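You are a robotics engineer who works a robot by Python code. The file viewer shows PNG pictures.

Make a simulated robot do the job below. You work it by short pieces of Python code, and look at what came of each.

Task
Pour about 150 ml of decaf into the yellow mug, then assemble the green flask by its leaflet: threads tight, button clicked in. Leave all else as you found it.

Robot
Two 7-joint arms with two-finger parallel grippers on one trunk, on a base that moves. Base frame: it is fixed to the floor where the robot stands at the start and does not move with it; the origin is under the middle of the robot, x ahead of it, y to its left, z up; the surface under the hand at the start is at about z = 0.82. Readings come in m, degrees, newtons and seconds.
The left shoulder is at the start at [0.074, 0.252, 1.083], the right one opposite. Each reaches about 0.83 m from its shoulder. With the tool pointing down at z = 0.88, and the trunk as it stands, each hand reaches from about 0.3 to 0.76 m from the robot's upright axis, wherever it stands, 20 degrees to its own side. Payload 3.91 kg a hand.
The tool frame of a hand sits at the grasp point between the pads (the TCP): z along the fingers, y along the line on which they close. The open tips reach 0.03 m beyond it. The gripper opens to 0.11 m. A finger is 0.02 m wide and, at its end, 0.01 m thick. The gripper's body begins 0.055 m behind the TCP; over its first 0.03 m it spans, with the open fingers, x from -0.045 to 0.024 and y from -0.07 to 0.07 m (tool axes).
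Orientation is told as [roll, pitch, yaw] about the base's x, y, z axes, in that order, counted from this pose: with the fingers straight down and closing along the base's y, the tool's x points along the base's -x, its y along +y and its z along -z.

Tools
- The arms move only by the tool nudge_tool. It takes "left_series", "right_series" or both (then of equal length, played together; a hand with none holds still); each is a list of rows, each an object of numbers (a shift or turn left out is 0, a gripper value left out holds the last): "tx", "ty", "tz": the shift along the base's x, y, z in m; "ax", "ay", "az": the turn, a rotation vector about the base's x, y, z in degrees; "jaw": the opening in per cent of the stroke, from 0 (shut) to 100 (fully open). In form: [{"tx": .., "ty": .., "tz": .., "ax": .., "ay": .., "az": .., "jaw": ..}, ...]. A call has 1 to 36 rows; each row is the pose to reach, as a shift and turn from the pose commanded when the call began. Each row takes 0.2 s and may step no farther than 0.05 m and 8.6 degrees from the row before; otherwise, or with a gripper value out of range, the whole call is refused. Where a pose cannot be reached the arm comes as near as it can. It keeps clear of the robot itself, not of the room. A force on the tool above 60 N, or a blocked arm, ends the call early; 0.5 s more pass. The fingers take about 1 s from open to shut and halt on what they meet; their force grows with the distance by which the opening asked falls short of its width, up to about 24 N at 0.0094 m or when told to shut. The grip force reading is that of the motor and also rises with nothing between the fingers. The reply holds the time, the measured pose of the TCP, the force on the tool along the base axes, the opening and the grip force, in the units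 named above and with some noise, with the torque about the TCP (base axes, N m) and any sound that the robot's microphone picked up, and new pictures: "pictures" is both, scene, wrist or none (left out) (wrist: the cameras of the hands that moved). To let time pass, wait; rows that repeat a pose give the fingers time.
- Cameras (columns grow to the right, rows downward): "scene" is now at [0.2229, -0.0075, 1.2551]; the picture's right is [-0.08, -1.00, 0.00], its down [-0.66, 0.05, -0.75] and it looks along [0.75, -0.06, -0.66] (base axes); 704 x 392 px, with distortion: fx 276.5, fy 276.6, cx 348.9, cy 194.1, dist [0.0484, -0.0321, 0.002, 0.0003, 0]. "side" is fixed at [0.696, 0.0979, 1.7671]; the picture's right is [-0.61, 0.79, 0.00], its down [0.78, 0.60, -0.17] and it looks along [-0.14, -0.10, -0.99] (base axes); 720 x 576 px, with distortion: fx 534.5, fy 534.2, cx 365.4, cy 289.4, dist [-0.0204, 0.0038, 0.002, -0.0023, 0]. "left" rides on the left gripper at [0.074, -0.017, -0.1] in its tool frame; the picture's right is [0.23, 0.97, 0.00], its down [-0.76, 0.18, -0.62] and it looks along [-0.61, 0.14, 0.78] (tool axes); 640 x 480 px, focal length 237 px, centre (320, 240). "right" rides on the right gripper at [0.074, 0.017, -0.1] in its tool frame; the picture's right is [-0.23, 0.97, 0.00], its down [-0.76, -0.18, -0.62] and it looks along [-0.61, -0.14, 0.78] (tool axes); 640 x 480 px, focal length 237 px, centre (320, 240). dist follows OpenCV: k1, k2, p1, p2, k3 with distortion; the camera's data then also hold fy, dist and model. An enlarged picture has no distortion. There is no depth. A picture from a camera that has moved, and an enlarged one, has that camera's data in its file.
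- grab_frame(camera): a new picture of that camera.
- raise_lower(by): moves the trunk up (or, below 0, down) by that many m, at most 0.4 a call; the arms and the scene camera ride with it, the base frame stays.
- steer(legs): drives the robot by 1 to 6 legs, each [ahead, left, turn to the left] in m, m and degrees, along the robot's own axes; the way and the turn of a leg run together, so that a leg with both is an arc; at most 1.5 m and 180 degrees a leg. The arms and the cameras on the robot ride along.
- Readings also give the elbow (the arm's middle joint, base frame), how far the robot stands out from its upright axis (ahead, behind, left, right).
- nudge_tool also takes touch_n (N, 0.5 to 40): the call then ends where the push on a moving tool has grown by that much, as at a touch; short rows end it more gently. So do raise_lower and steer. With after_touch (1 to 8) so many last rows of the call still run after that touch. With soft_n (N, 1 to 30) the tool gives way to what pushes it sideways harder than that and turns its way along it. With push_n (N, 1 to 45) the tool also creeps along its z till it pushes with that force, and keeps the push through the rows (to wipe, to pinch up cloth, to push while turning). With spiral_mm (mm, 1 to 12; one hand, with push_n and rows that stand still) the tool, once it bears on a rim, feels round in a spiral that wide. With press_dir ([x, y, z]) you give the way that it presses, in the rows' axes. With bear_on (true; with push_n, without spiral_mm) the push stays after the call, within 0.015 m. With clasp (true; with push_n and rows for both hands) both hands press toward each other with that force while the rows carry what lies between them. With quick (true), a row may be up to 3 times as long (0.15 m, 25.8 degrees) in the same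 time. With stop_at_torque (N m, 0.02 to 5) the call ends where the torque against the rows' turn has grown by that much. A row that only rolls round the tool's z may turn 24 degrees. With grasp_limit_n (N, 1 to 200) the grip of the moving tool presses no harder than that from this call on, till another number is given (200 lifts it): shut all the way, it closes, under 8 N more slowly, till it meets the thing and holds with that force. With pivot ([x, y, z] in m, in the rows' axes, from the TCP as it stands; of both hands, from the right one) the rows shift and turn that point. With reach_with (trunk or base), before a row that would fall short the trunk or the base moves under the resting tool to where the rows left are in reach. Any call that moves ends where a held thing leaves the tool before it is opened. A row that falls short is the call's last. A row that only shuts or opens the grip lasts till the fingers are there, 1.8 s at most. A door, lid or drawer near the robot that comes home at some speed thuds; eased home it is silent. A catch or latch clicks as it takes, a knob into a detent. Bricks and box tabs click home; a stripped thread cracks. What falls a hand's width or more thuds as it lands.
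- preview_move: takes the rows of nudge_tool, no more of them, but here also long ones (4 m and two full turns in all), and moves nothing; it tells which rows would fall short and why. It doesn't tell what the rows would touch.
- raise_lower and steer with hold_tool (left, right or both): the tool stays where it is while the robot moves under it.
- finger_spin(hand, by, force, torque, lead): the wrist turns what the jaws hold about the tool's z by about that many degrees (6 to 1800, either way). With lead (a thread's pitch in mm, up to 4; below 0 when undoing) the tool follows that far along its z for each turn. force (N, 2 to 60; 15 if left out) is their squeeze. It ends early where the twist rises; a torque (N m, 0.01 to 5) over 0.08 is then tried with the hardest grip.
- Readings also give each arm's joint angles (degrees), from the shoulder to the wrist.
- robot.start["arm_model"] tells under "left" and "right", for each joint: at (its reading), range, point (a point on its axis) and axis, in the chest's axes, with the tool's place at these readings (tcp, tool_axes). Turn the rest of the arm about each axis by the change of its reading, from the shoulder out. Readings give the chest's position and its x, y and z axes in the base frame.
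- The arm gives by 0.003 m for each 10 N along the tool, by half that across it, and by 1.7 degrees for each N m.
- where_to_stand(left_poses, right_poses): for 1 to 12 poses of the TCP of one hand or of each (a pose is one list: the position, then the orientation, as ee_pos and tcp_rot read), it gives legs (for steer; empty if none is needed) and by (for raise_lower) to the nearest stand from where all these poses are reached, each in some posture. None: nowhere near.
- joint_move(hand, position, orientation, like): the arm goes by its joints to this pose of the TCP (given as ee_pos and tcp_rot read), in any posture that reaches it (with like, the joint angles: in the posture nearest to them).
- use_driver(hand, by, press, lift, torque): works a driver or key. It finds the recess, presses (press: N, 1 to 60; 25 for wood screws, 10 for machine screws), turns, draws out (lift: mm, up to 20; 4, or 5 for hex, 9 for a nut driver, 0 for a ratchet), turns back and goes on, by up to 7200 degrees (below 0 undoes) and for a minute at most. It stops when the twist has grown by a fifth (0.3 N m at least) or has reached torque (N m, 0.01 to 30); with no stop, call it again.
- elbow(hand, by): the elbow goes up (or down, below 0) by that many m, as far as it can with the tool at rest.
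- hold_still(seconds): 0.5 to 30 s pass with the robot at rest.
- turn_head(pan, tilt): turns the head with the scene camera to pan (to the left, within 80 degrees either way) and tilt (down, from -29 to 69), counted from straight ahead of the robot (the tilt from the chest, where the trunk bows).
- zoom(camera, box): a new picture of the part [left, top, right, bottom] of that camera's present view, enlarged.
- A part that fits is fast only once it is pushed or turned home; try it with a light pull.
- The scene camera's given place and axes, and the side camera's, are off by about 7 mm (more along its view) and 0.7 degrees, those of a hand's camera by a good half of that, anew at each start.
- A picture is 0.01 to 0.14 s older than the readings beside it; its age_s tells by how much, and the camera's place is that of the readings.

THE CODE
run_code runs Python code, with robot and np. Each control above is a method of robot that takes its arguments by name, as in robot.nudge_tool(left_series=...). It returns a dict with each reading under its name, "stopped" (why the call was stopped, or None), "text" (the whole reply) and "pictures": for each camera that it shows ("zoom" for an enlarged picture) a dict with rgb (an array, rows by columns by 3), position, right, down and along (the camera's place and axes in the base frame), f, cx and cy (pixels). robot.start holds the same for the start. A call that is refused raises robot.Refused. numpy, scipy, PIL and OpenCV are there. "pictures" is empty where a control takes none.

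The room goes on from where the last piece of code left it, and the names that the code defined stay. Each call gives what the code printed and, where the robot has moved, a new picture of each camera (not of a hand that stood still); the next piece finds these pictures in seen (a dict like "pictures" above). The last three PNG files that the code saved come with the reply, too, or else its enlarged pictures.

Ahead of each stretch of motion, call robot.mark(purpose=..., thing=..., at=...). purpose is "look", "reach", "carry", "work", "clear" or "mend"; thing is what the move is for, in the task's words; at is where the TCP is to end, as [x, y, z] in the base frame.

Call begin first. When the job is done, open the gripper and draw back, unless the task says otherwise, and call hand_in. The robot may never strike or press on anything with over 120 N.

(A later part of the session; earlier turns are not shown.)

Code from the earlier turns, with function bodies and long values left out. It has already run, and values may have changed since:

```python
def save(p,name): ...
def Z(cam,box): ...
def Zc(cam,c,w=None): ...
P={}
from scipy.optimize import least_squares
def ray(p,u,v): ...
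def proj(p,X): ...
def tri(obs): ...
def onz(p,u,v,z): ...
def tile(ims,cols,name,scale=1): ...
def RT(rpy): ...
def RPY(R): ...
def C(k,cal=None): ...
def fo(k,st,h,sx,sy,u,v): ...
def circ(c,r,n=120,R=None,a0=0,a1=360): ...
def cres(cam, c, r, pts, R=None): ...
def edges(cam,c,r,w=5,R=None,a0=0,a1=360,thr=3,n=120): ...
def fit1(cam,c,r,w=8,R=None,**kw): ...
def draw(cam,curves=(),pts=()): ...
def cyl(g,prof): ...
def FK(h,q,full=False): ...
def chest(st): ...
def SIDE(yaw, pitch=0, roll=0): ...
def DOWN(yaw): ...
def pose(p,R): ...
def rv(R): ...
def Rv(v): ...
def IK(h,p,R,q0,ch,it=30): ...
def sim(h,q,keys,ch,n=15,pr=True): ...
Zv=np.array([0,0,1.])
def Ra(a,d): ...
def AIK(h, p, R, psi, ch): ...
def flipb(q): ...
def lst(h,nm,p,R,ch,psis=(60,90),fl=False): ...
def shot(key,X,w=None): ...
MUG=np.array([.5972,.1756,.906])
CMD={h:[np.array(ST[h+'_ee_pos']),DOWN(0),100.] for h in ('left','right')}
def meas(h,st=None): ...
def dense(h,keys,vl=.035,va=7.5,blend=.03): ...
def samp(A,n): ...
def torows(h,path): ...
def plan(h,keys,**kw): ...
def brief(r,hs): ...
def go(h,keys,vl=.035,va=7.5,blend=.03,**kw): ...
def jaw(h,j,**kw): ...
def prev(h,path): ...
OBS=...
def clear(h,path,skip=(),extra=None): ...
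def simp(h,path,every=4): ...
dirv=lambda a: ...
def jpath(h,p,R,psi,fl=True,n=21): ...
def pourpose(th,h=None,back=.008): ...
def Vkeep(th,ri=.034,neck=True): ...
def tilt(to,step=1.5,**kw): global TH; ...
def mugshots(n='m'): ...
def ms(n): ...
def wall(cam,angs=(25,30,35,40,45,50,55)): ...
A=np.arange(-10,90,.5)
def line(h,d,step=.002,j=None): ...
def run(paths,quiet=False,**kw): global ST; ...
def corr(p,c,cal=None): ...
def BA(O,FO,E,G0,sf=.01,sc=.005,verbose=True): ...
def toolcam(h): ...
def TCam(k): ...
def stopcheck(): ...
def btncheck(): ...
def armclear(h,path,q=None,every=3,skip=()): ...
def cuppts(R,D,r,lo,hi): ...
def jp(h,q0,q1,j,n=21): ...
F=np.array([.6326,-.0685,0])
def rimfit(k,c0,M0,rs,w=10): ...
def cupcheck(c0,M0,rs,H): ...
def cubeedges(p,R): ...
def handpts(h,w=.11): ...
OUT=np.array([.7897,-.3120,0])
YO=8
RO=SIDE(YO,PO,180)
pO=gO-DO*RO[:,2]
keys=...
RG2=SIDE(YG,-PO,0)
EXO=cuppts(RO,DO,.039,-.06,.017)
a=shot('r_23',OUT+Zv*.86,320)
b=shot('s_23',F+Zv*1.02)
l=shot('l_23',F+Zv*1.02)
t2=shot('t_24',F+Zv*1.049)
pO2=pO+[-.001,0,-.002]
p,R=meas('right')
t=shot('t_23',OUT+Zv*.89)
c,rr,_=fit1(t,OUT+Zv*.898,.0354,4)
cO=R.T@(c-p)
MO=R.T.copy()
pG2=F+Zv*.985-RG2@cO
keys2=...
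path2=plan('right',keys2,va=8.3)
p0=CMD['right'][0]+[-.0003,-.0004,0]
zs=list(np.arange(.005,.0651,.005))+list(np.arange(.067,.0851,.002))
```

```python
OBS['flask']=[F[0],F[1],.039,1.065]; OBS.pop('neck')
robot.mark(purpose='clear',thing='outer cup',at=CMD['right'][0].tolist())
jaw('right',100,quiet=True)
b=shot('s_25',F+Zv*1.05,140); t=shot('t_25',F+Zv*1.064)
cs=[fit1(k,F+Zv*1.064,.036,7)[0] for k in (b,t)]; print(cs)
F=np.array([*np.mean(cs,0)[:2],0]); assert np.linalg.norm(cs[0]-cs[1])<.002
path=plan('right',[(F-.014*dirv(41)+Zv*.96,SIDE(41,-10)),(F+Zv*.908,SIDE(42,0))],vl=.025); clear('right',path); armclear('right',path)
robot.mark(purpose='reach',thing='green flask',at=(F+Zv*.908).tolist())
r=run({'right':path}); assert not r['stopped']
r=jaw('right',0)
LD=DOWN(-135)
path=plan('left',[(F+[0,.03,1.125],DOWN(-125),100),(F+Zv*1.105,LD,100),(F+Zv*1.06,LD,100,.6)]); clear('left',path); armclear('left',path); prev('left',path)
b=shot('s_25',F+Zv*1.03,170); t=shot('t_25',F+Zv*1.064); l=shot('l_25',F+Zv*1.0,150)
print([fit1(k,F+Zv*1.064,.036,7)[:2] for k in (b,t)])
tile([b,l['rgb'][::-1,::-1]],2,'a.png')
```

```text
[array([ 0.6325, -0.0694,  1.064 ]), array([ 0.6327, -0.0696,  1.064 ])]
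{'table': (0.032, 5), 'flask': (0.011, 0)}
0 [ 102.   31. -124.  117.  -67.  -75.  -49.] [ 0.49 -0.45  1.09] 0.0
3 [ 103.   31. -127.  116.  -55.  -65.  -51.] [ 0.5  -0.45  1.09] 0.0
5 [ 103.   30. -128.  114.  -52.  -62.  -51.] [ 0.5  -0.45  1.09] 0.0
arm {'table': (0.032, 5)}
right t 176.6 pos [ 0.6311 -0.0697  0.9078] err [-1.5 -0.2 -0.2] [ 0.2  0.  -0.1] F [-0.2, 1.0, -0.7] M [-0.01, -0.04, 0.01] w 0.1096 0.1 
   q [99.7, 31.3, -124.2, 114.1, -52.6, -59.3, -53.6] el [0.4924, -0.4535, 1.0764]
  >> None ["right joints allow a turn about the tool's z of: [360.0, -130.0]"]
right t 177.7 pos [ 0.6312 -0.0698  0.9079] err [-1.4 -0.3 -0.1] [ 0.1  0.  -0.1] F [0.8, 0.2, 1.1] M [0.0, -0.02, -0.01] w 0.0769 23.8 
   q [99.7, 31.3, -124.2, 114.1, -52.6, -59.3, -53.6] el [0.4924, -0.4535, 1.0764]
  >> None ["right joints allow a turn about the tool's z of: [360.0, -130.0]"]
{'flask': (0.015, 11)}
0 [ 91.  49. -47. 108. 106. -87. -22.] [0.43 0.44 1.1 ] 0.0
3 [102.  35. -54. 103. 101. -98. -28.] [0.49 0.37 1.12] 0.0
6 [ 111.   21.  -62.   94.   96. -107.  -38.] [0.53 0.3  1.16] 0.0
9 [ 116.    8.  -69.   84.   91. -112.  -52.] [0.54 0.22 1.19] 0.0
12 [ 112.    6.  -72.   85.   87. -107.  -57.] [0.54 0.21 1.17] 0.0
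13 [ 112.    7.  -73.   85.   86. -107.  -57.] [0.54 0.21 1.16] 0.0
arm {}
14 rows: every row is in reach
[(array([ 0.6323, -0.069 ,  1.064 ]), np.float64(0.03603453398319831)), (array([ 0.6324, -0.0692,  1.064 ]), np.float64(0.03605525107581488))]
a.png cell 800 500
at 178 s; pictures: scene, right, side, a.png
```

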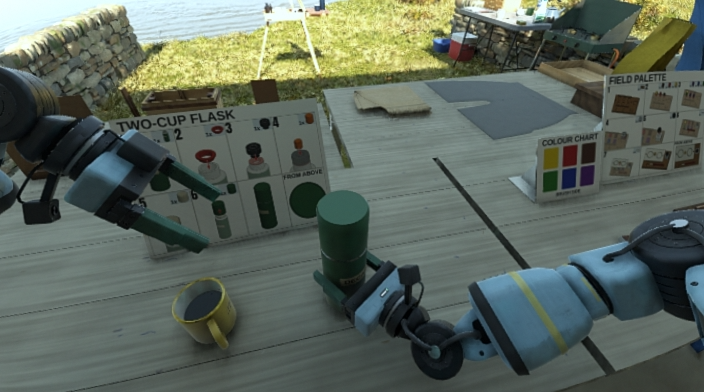

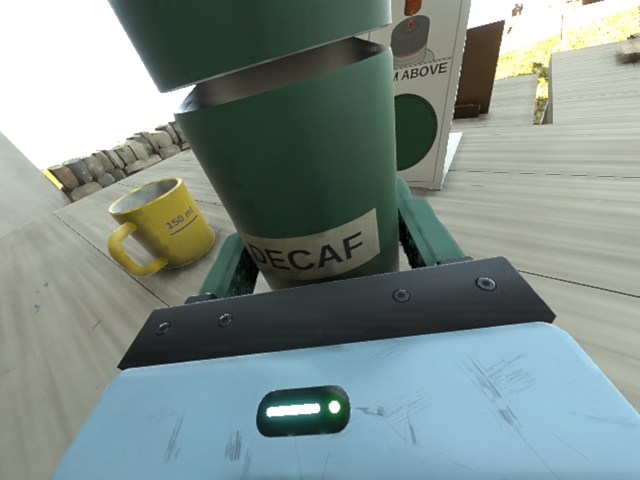

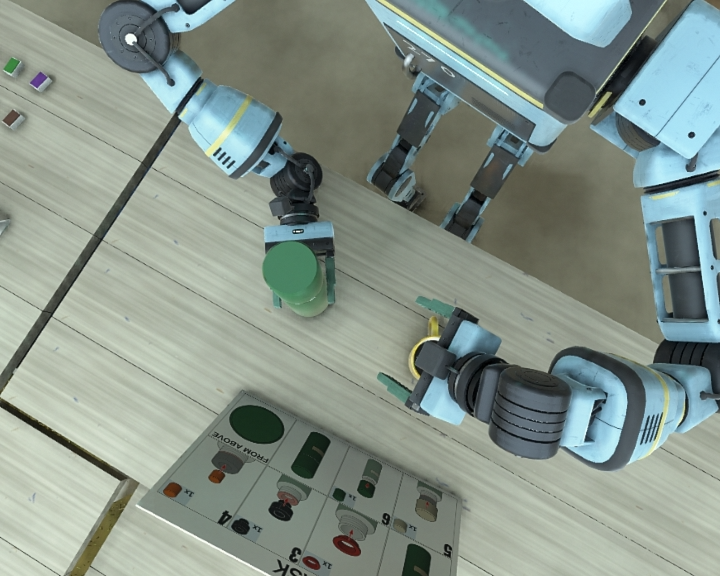

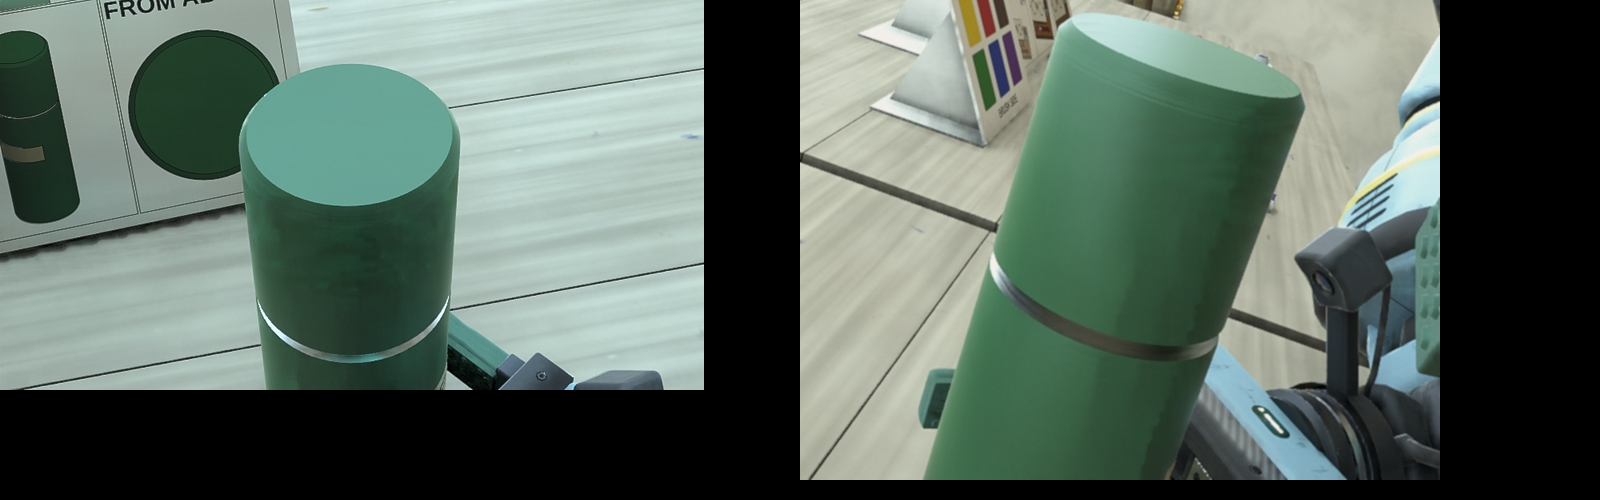

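```python
F=np.array([.6324,-.0691,0])
robot.mark(purpose='reach',thing='outer cup',at=(F+Zv*1.06).tolist())
r=go('left',[(F+[0,.03,1.125],DOWN(-125),100),(F+Zv*1.105,LD,100),(F+Zv*1.06,LD,90,.6)])
p,R=meas('left'); a=shot('l_26',F+Zv*1.064,220)
for z in (-.006,-.004,-.002): print(fit1(TCam('l_26'),[0,0,z],.036,8)[:2])
tile([a],1,'a.png')
```

```text
left t 180.8 pos [ 0.6321 -0.0708  1.0601] err [-0.3 -1.7  0.1] [ 0.2 -0.1  0.2] F [-0.4, -0.2, 1.3] M [0.02, 0.0, -0.02] w 0.1 0.1 
   q [119.7, 8.1, -83.2, 85.1, 95.1, -98.2, -57.1] el [0.5374, 0.2188, 1.2026]
  >> None ["left joints allow a turn about the tool's z of: [110.0, -230.0]"]
(array([ 0.0022, -0.0003, -0.006 ]), np.float64(0.03566072846452224))
(array([ 0.0006,  0.    , -0.004 ]), np.float64(0.036503316090751546))
(array([-0.0009,  0.0004, -0.002 ]), np.float64(0.03734673326045121))
a.png cell 700 500
at 181 s; pictures: scene, right, left, side, a.png
```

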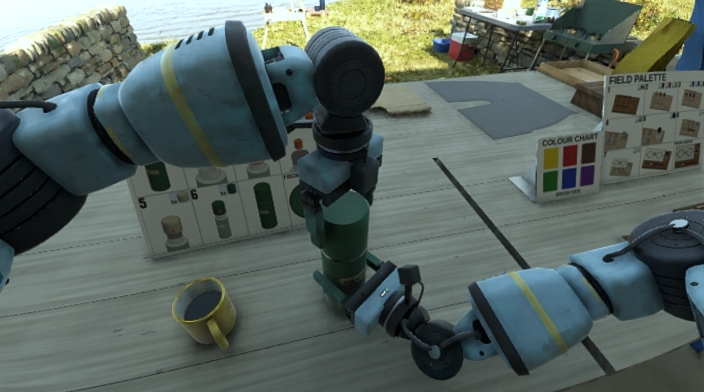

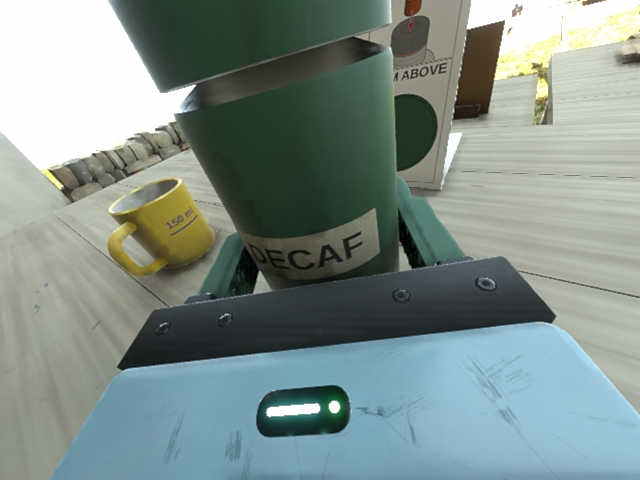

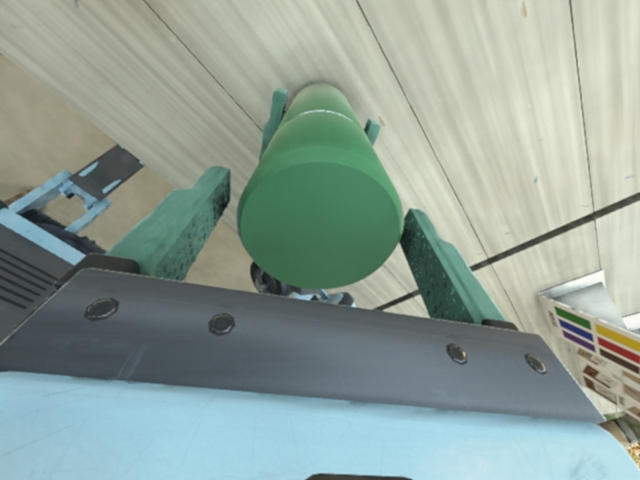

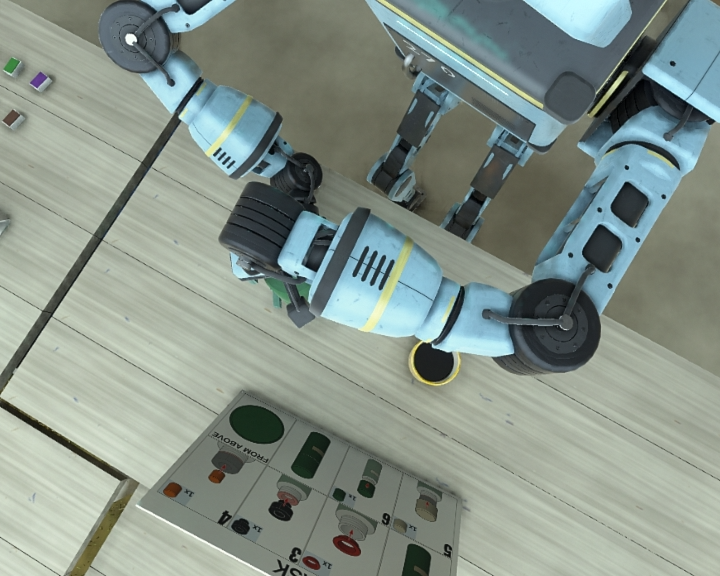

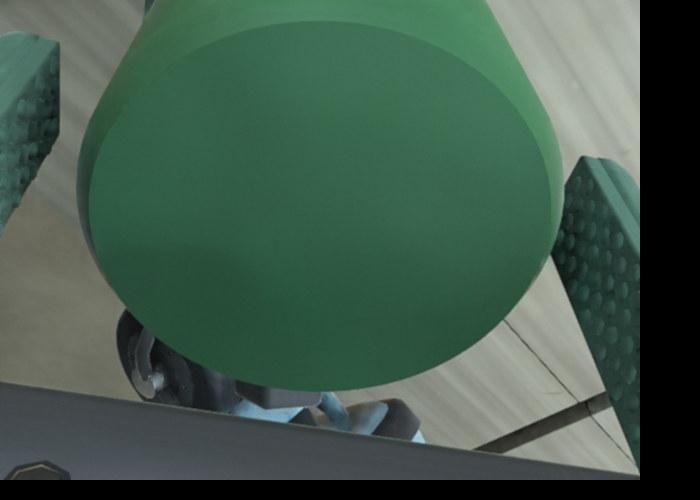

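```python
robot.mark(purpose='work',thing='outer cup',at=(F+Zv*1.055).tolist())
ST=robot.finger_spin(hand='left',by=900,force=20,torque=.7,lead=3.5); print(ST['text'])
b=shot('s_27',F+Zv*1.0,140); a=shot('r_27',F-.03*dirv(42)+Zv*.98,300); tile([a,b],2,'a.png')
```

```text
t: 202.7
left_ee_pos: [0.634, -0.068, 1.0564]
left_tcp_rot: [0.5, 0.0, -67.6]
left_contact_force: [-0.8, 0.1, -0.6]
left_mean force: [-0.73, 0.16, -0.23]
left_moment: [-0.04, -0.01, 0.02]
left_gripper_width: 0.0944
left_finger_force: 0.1
left_joint angles: [104.4, 4.0, -63.5, 85.5, 77.0, -114.7, 8.7]
left_elbow: [0.5371, 0.1986, 1.1247]
right_ee_pos: [0.6313, -0.0701, 0.9078]
right_tcp_rot: [-173.7, 89.9, 48.6]
right_contact_force: [-0.5, 0.1, 0.0]
right_mean force: [-0.97, 0.56, 0.72]
right_moment: [0.08, -0.06, 0.1]
right_gripper_width: 0.0764
right_finger_force: 22.3
right_joint angles: [99.8, 31.5, -124.3, 114.1, -52.9, -59.0, -53.4]
right_elbow: [0.4914, -0.4544, 1.076]
trunk travel left (down, up): [-0.427, 0.088]
robot x, y, heading: [0.1489, -0.0504, -0.0]
stands out: [0.545, 0.28, 0.321, 0.48]
chest position: [0.1877, -0.0502, 1.1746]
chest axes: [[0.9146, 0.0, -0.4044], [-0.0001, 1.0, -0.0001], [0.4044, 0.0001, 0.9146]]
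head pan, tilt: [-4.8, 41.1]
fingers rolled: 349.0
strokes: 5
stopped: the twist at the wrist rose to the torque asked for
a.png cell 800 500
at 203 s; pictures: scene, right, left, side, a.png
```

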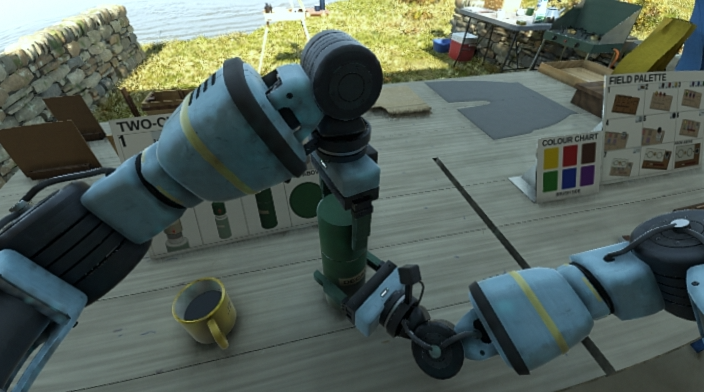

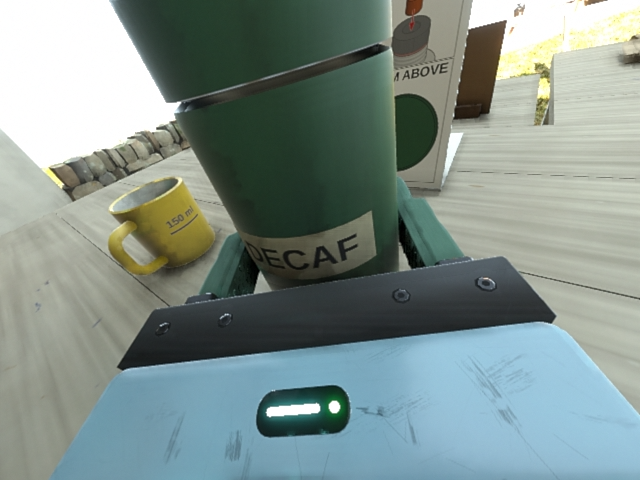

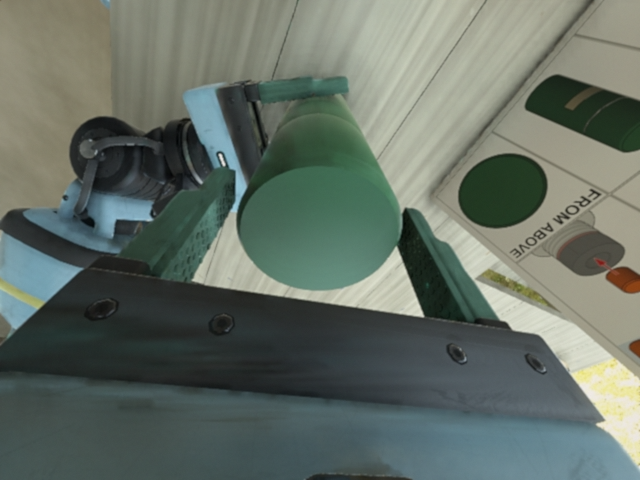

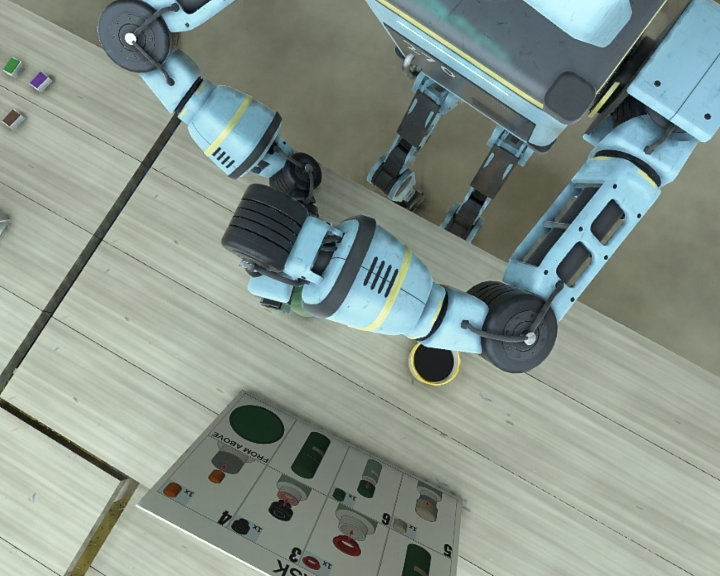

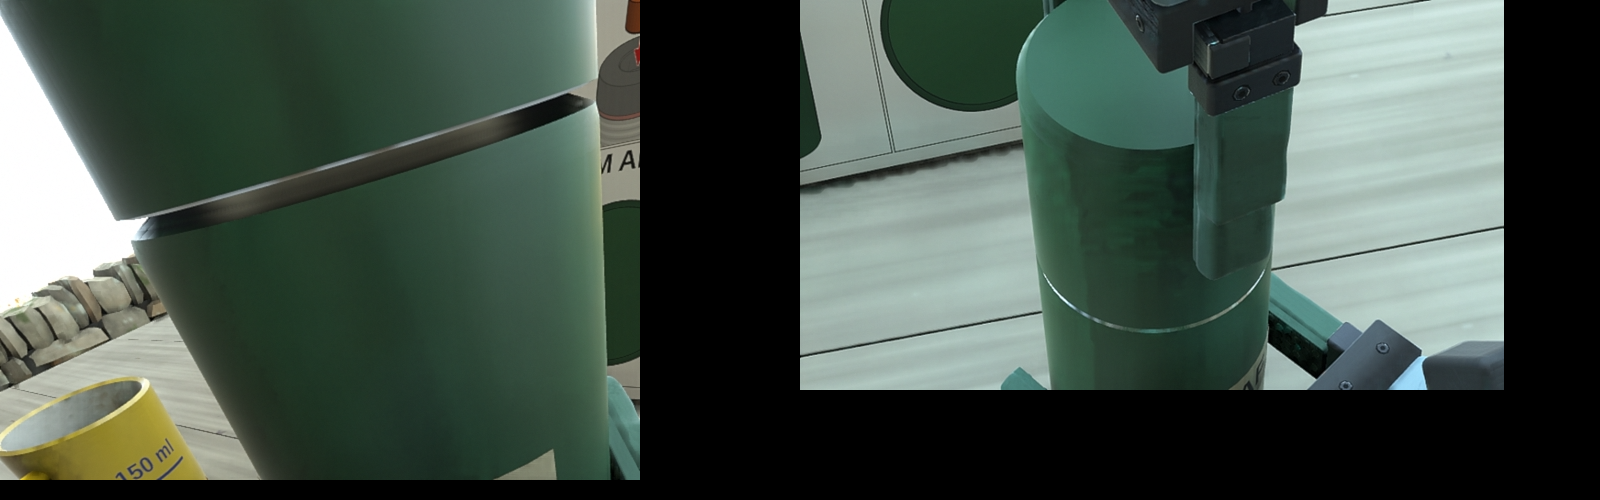

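```python
P['r_28']=Zc('right',(180,105)); P['r_29']=Zc('right',(380,48))
X,_=tri([(C('t_all'),311,456),(C('s_all'),289,153)])
a=shot('s_30',X); l=shot('l_30',X)
tile([P['r_28'],P['r_29'],a,l],2,'a.png')
print(fit1(C('s_27'),F+Zv*1.061,.036,6)[:2], fit1(C('s_27'),F+Zv*1.060,.036,6)[:2])
# shoulder cone from the picture of the bare flask
cam=C('s5_neck'); F0=np.array([.6339,-.0667,0])
for z,rr in ((.981,.039),(.989,.026)):
    pts=edges(cam,F0+Zv*z,rr,5,a0=110,a1=250)
    s=least_squares(lambda x:cres(cam,F0+Zv*x[0],rr,pts),[z],loss='cauchy',f_scale=.0002,x_scale=.001); print(rr,s.x,np.std(s.fun),len(pts))
```

```text
a.png cell 800 500
(array([ 0.633 , -0.0694,  1.061 ]), np.float64(0.036497438091663906)) (array([ 0.6339, -0.0694,  1.06  ]), np.float64(0.03649434350361918))
0.039 [0.9819] 0.0001500210703216372 93
0.026 [0.9871] 0.0005838296567052656 64
at 203 s; pictures: a.png
```

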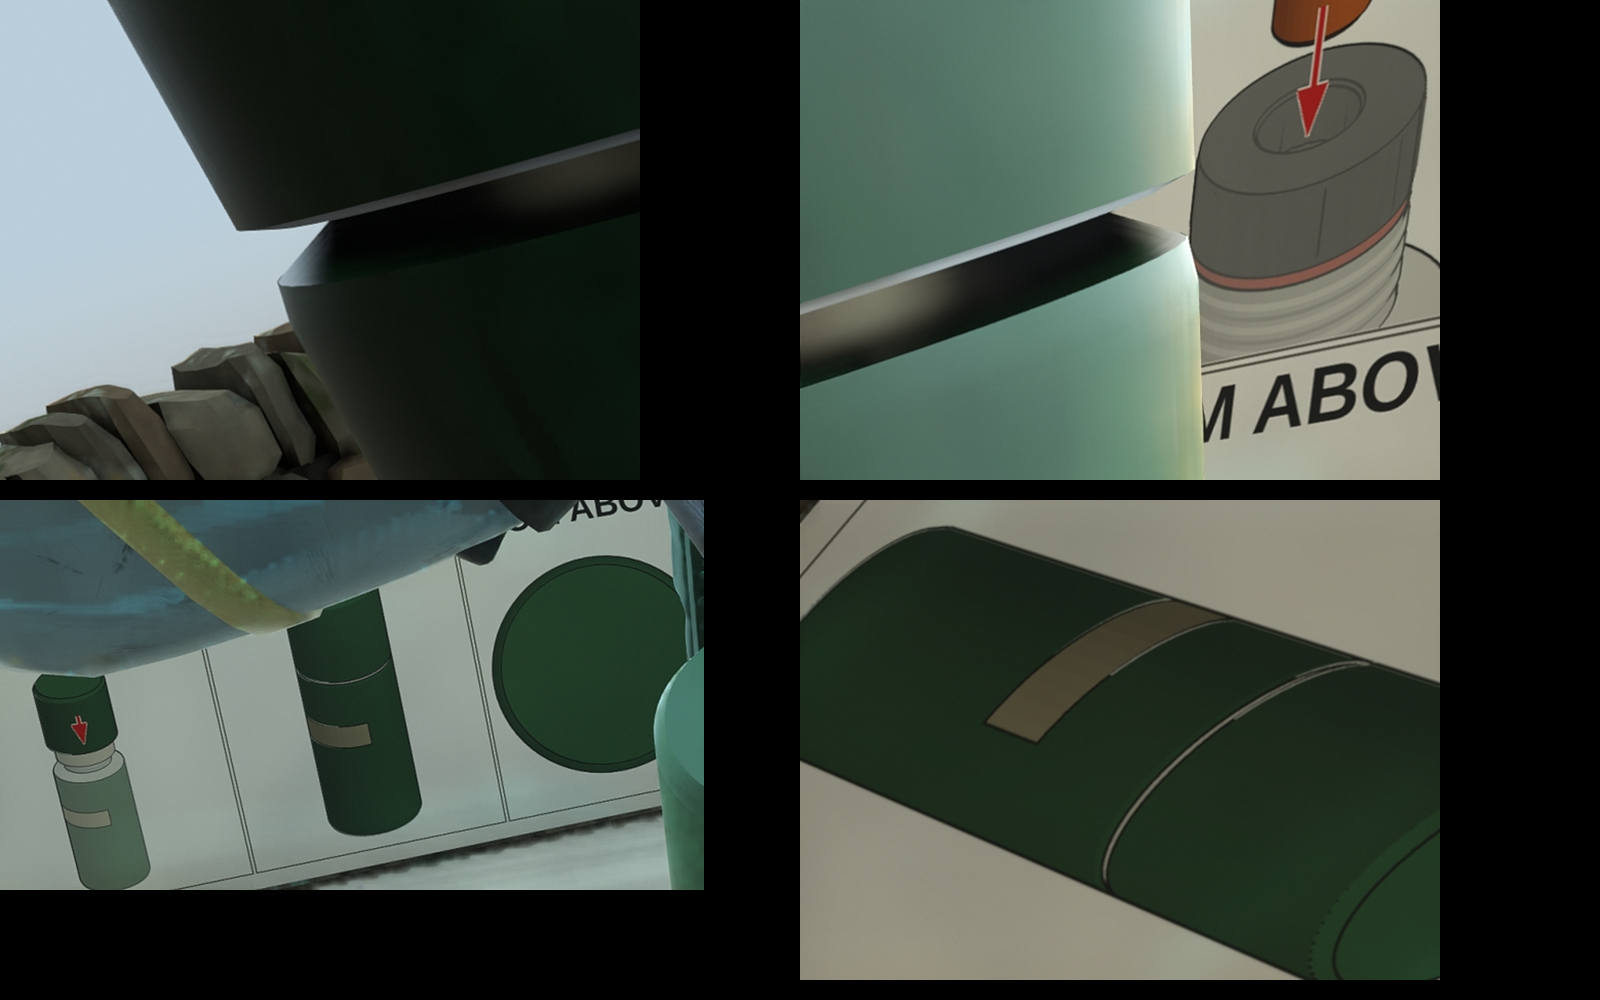

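```python
CMD['left']=[*meas('left'),85.8]
pl=plan('left',[(CMD['left'][0]+[0,.003,.06],DOWN(-66),100),([.55,.17,1.12],DOWN(-45),100)]); clear('left',pl); armclear('left',pl,every=20)
robot.mark(purpose='clear',thing='outer cup',at=[.55,.17,1.12])
r=run({'left':pl}); assert not r['stopped']
end=np.array([.56,-.20,.99])
robot.mark(purpose='clear',thing='green flask',at=end.tolist())
jaw('right',100,quiet=True)
pr=plan('right',[(F+Zv*.93-.08*dirv(44),SIDE(44,10)),(end,SIDE(46,25))]); clear('right',pr); armclear('right',pr,every=20)
r=run({'right':pr})
ms('s_m'); b=shot('s_31',F+Zv*.96,260); t=shot('t_31',MUG+[.01,-.1,0],300); a=shot('l_31',MUG,150)
print(fit1(shot('t_32',MUG),MUG,.04,5)[:2],fit1(shot('t_33',F+Zv*1.061),F+Zv*1.061,.036,6)[:2])
tile([b,P['s_m'],t,np.hstack([wall(C('s2_mug'),A),wall(C('s_m'),A)])],2,'a.png')
```

```text
{'flask': (0.008, 0)}
0 [ 106.    4.  -64.   85.   78. -115.    9.] [0.54 0.2  1.13] 0.0
10 [ 112.   47.  -60.  120.  104. -115.   30.] [0.45 0.43 1.17] 0.0
arm {}
left t 205.4 pos [0.5469 0.1704 1.1206] err [-3.1  0.4  0.6] [-0.4  0.2  0.1] F [1.0, -0.4, 0.0] M [0.01, 0.05, -0.01] w 0.1096 0.0 
   q [126.3, 50.9, -77.7, 120.0, 108.6, -104.6, 27.5] el [0.4327, 0.4447, 1.2248]
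  >> None ["left joints allow a turn about the tool's z of: [200.0, -150.0]"]
{'table': (0.039, 0), 'flask': (0.015, 0)}
0 [ 101.   33. -125.  117.  -51.  -59.  -55.] [ 0.49 -0.46  1.08] 0.0
6 [ 142.   59. -147.  144.  -18.  -32.  -73.] [ 0.38 -0.58  1.23] 0.003
arm {'table': (0.039, 0)}
right t 208.1 pos [ 0.5614 -0.1995  0.989 ] err [ 1.4  0.5 -1. ] [0.4 0.  0.3] F [-0.4, 0.6, 0.4] M [0.01, -0.02, -0.03] w 0.11 0.1 
   q [125.7, 67.2, -127.7, 143.8, -3.1, -30.1, -93.8] el [0.3565, -0.6006, 1.1773]
  >> None ["right joints allow a turn about the tool's z of: [0.0, 0.0]"]
(array([0.5974, 0.1755, 0.906 ]), np.float64(0.03897149397470272)) (array([ 0.6327, -0.0697,  1.061 ]), np.float64(0.0360390253948865))
a.png cell 800 600
at 208 s; pictures: scene, right, left, side, a.png
```

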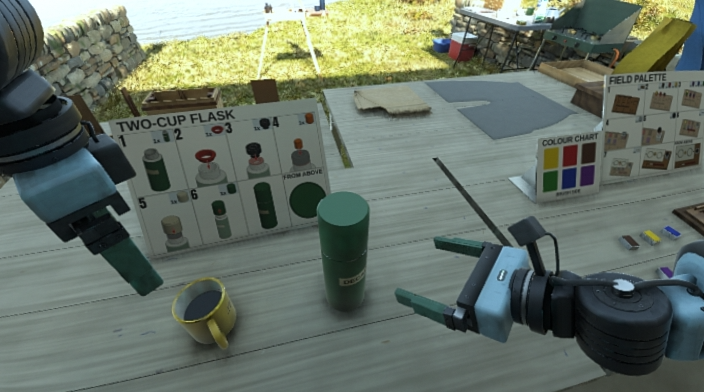

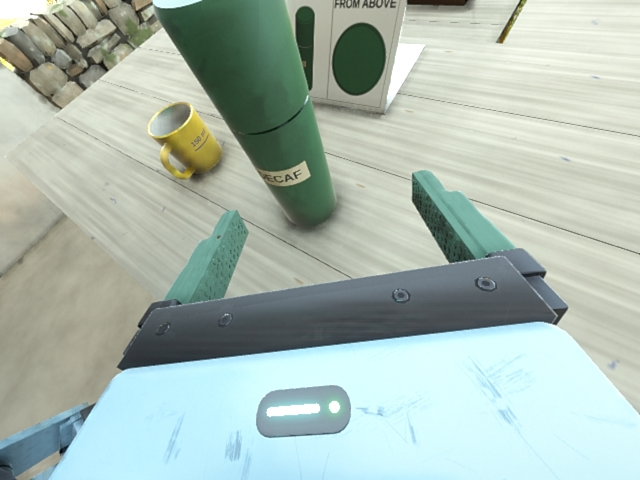

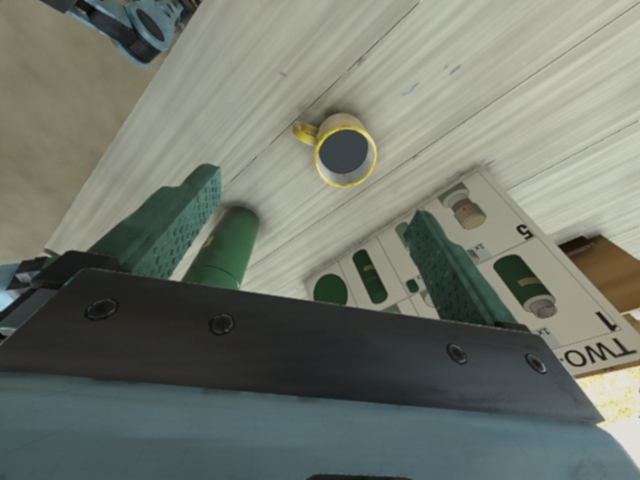

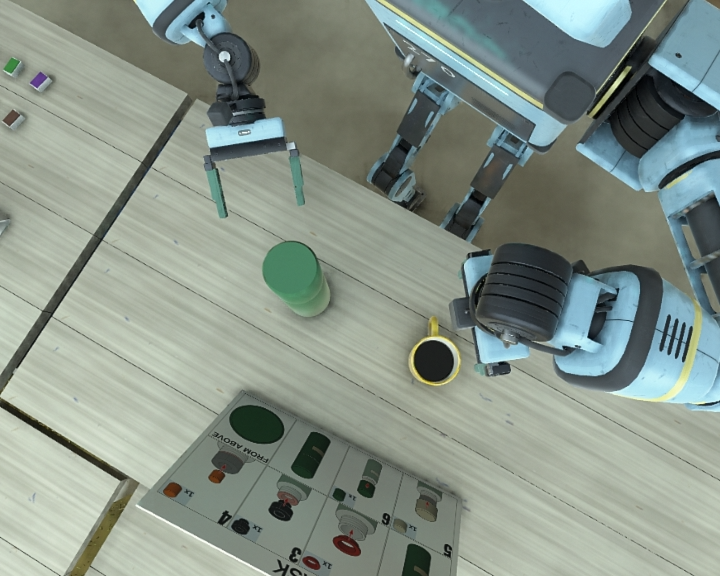

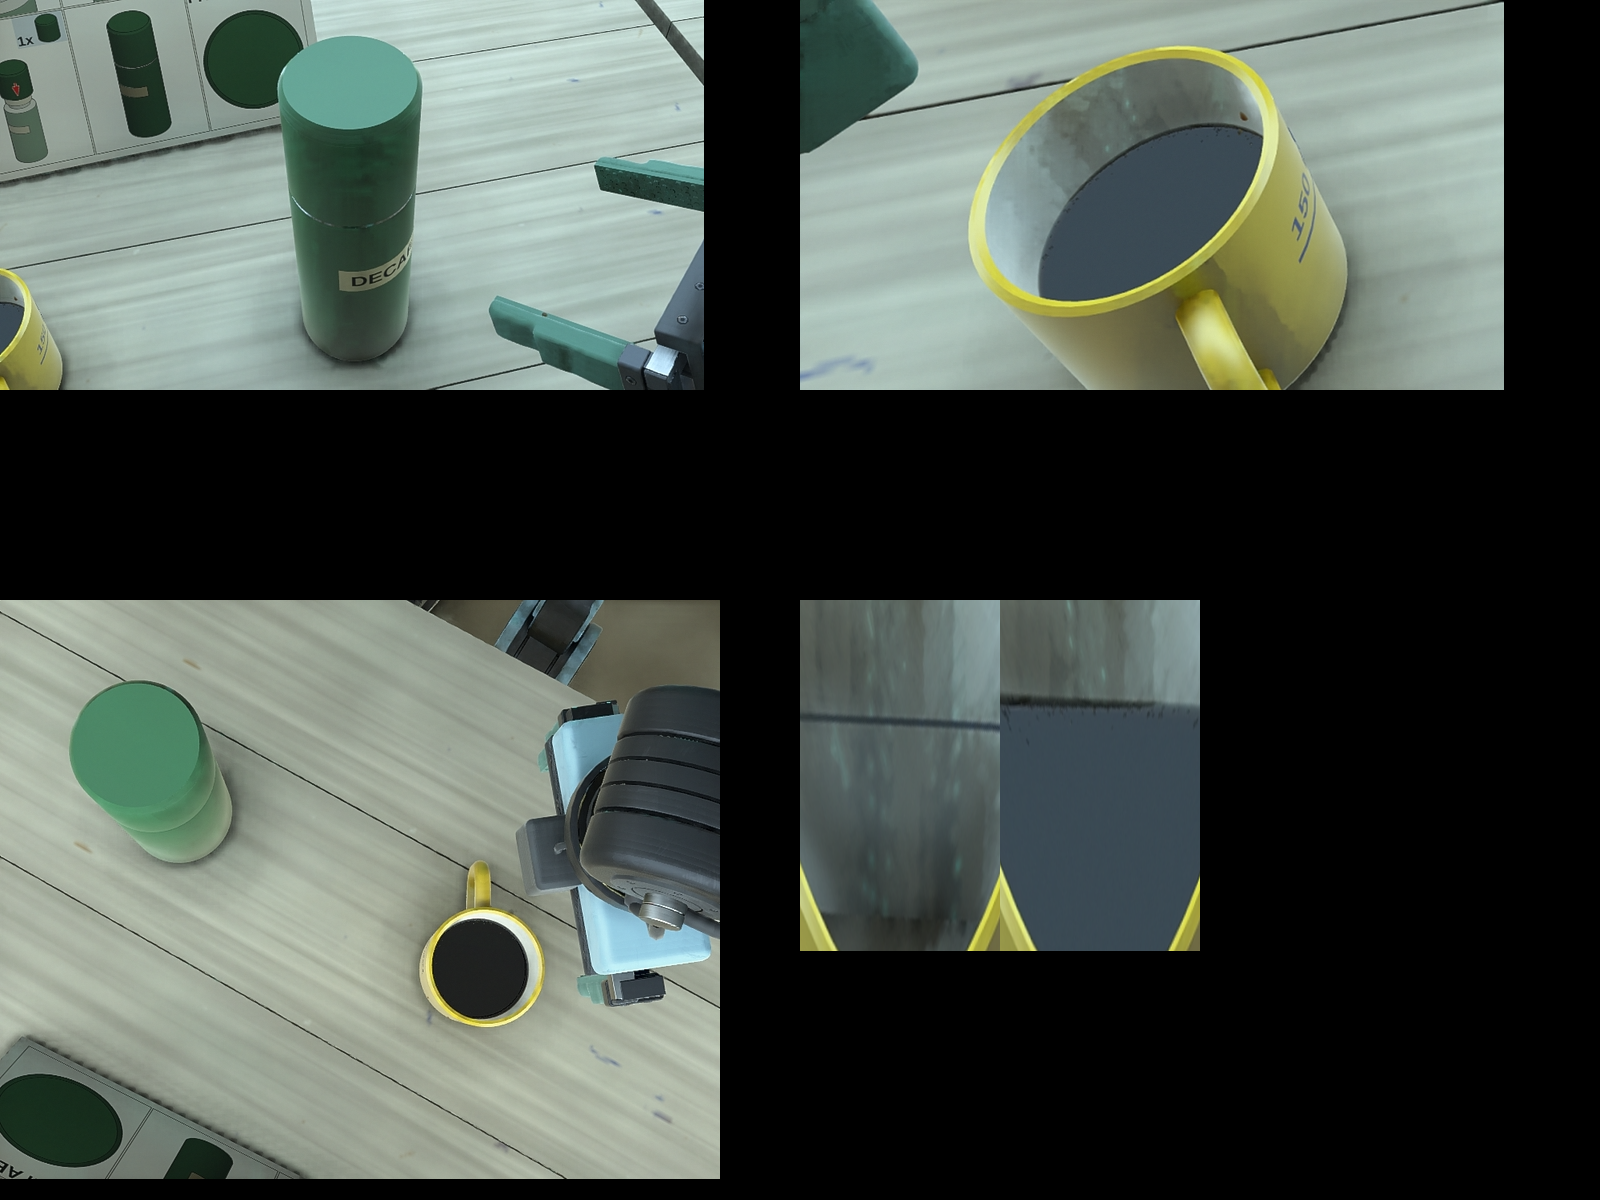

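Request:
hand_in()

```text
Handed in.
```

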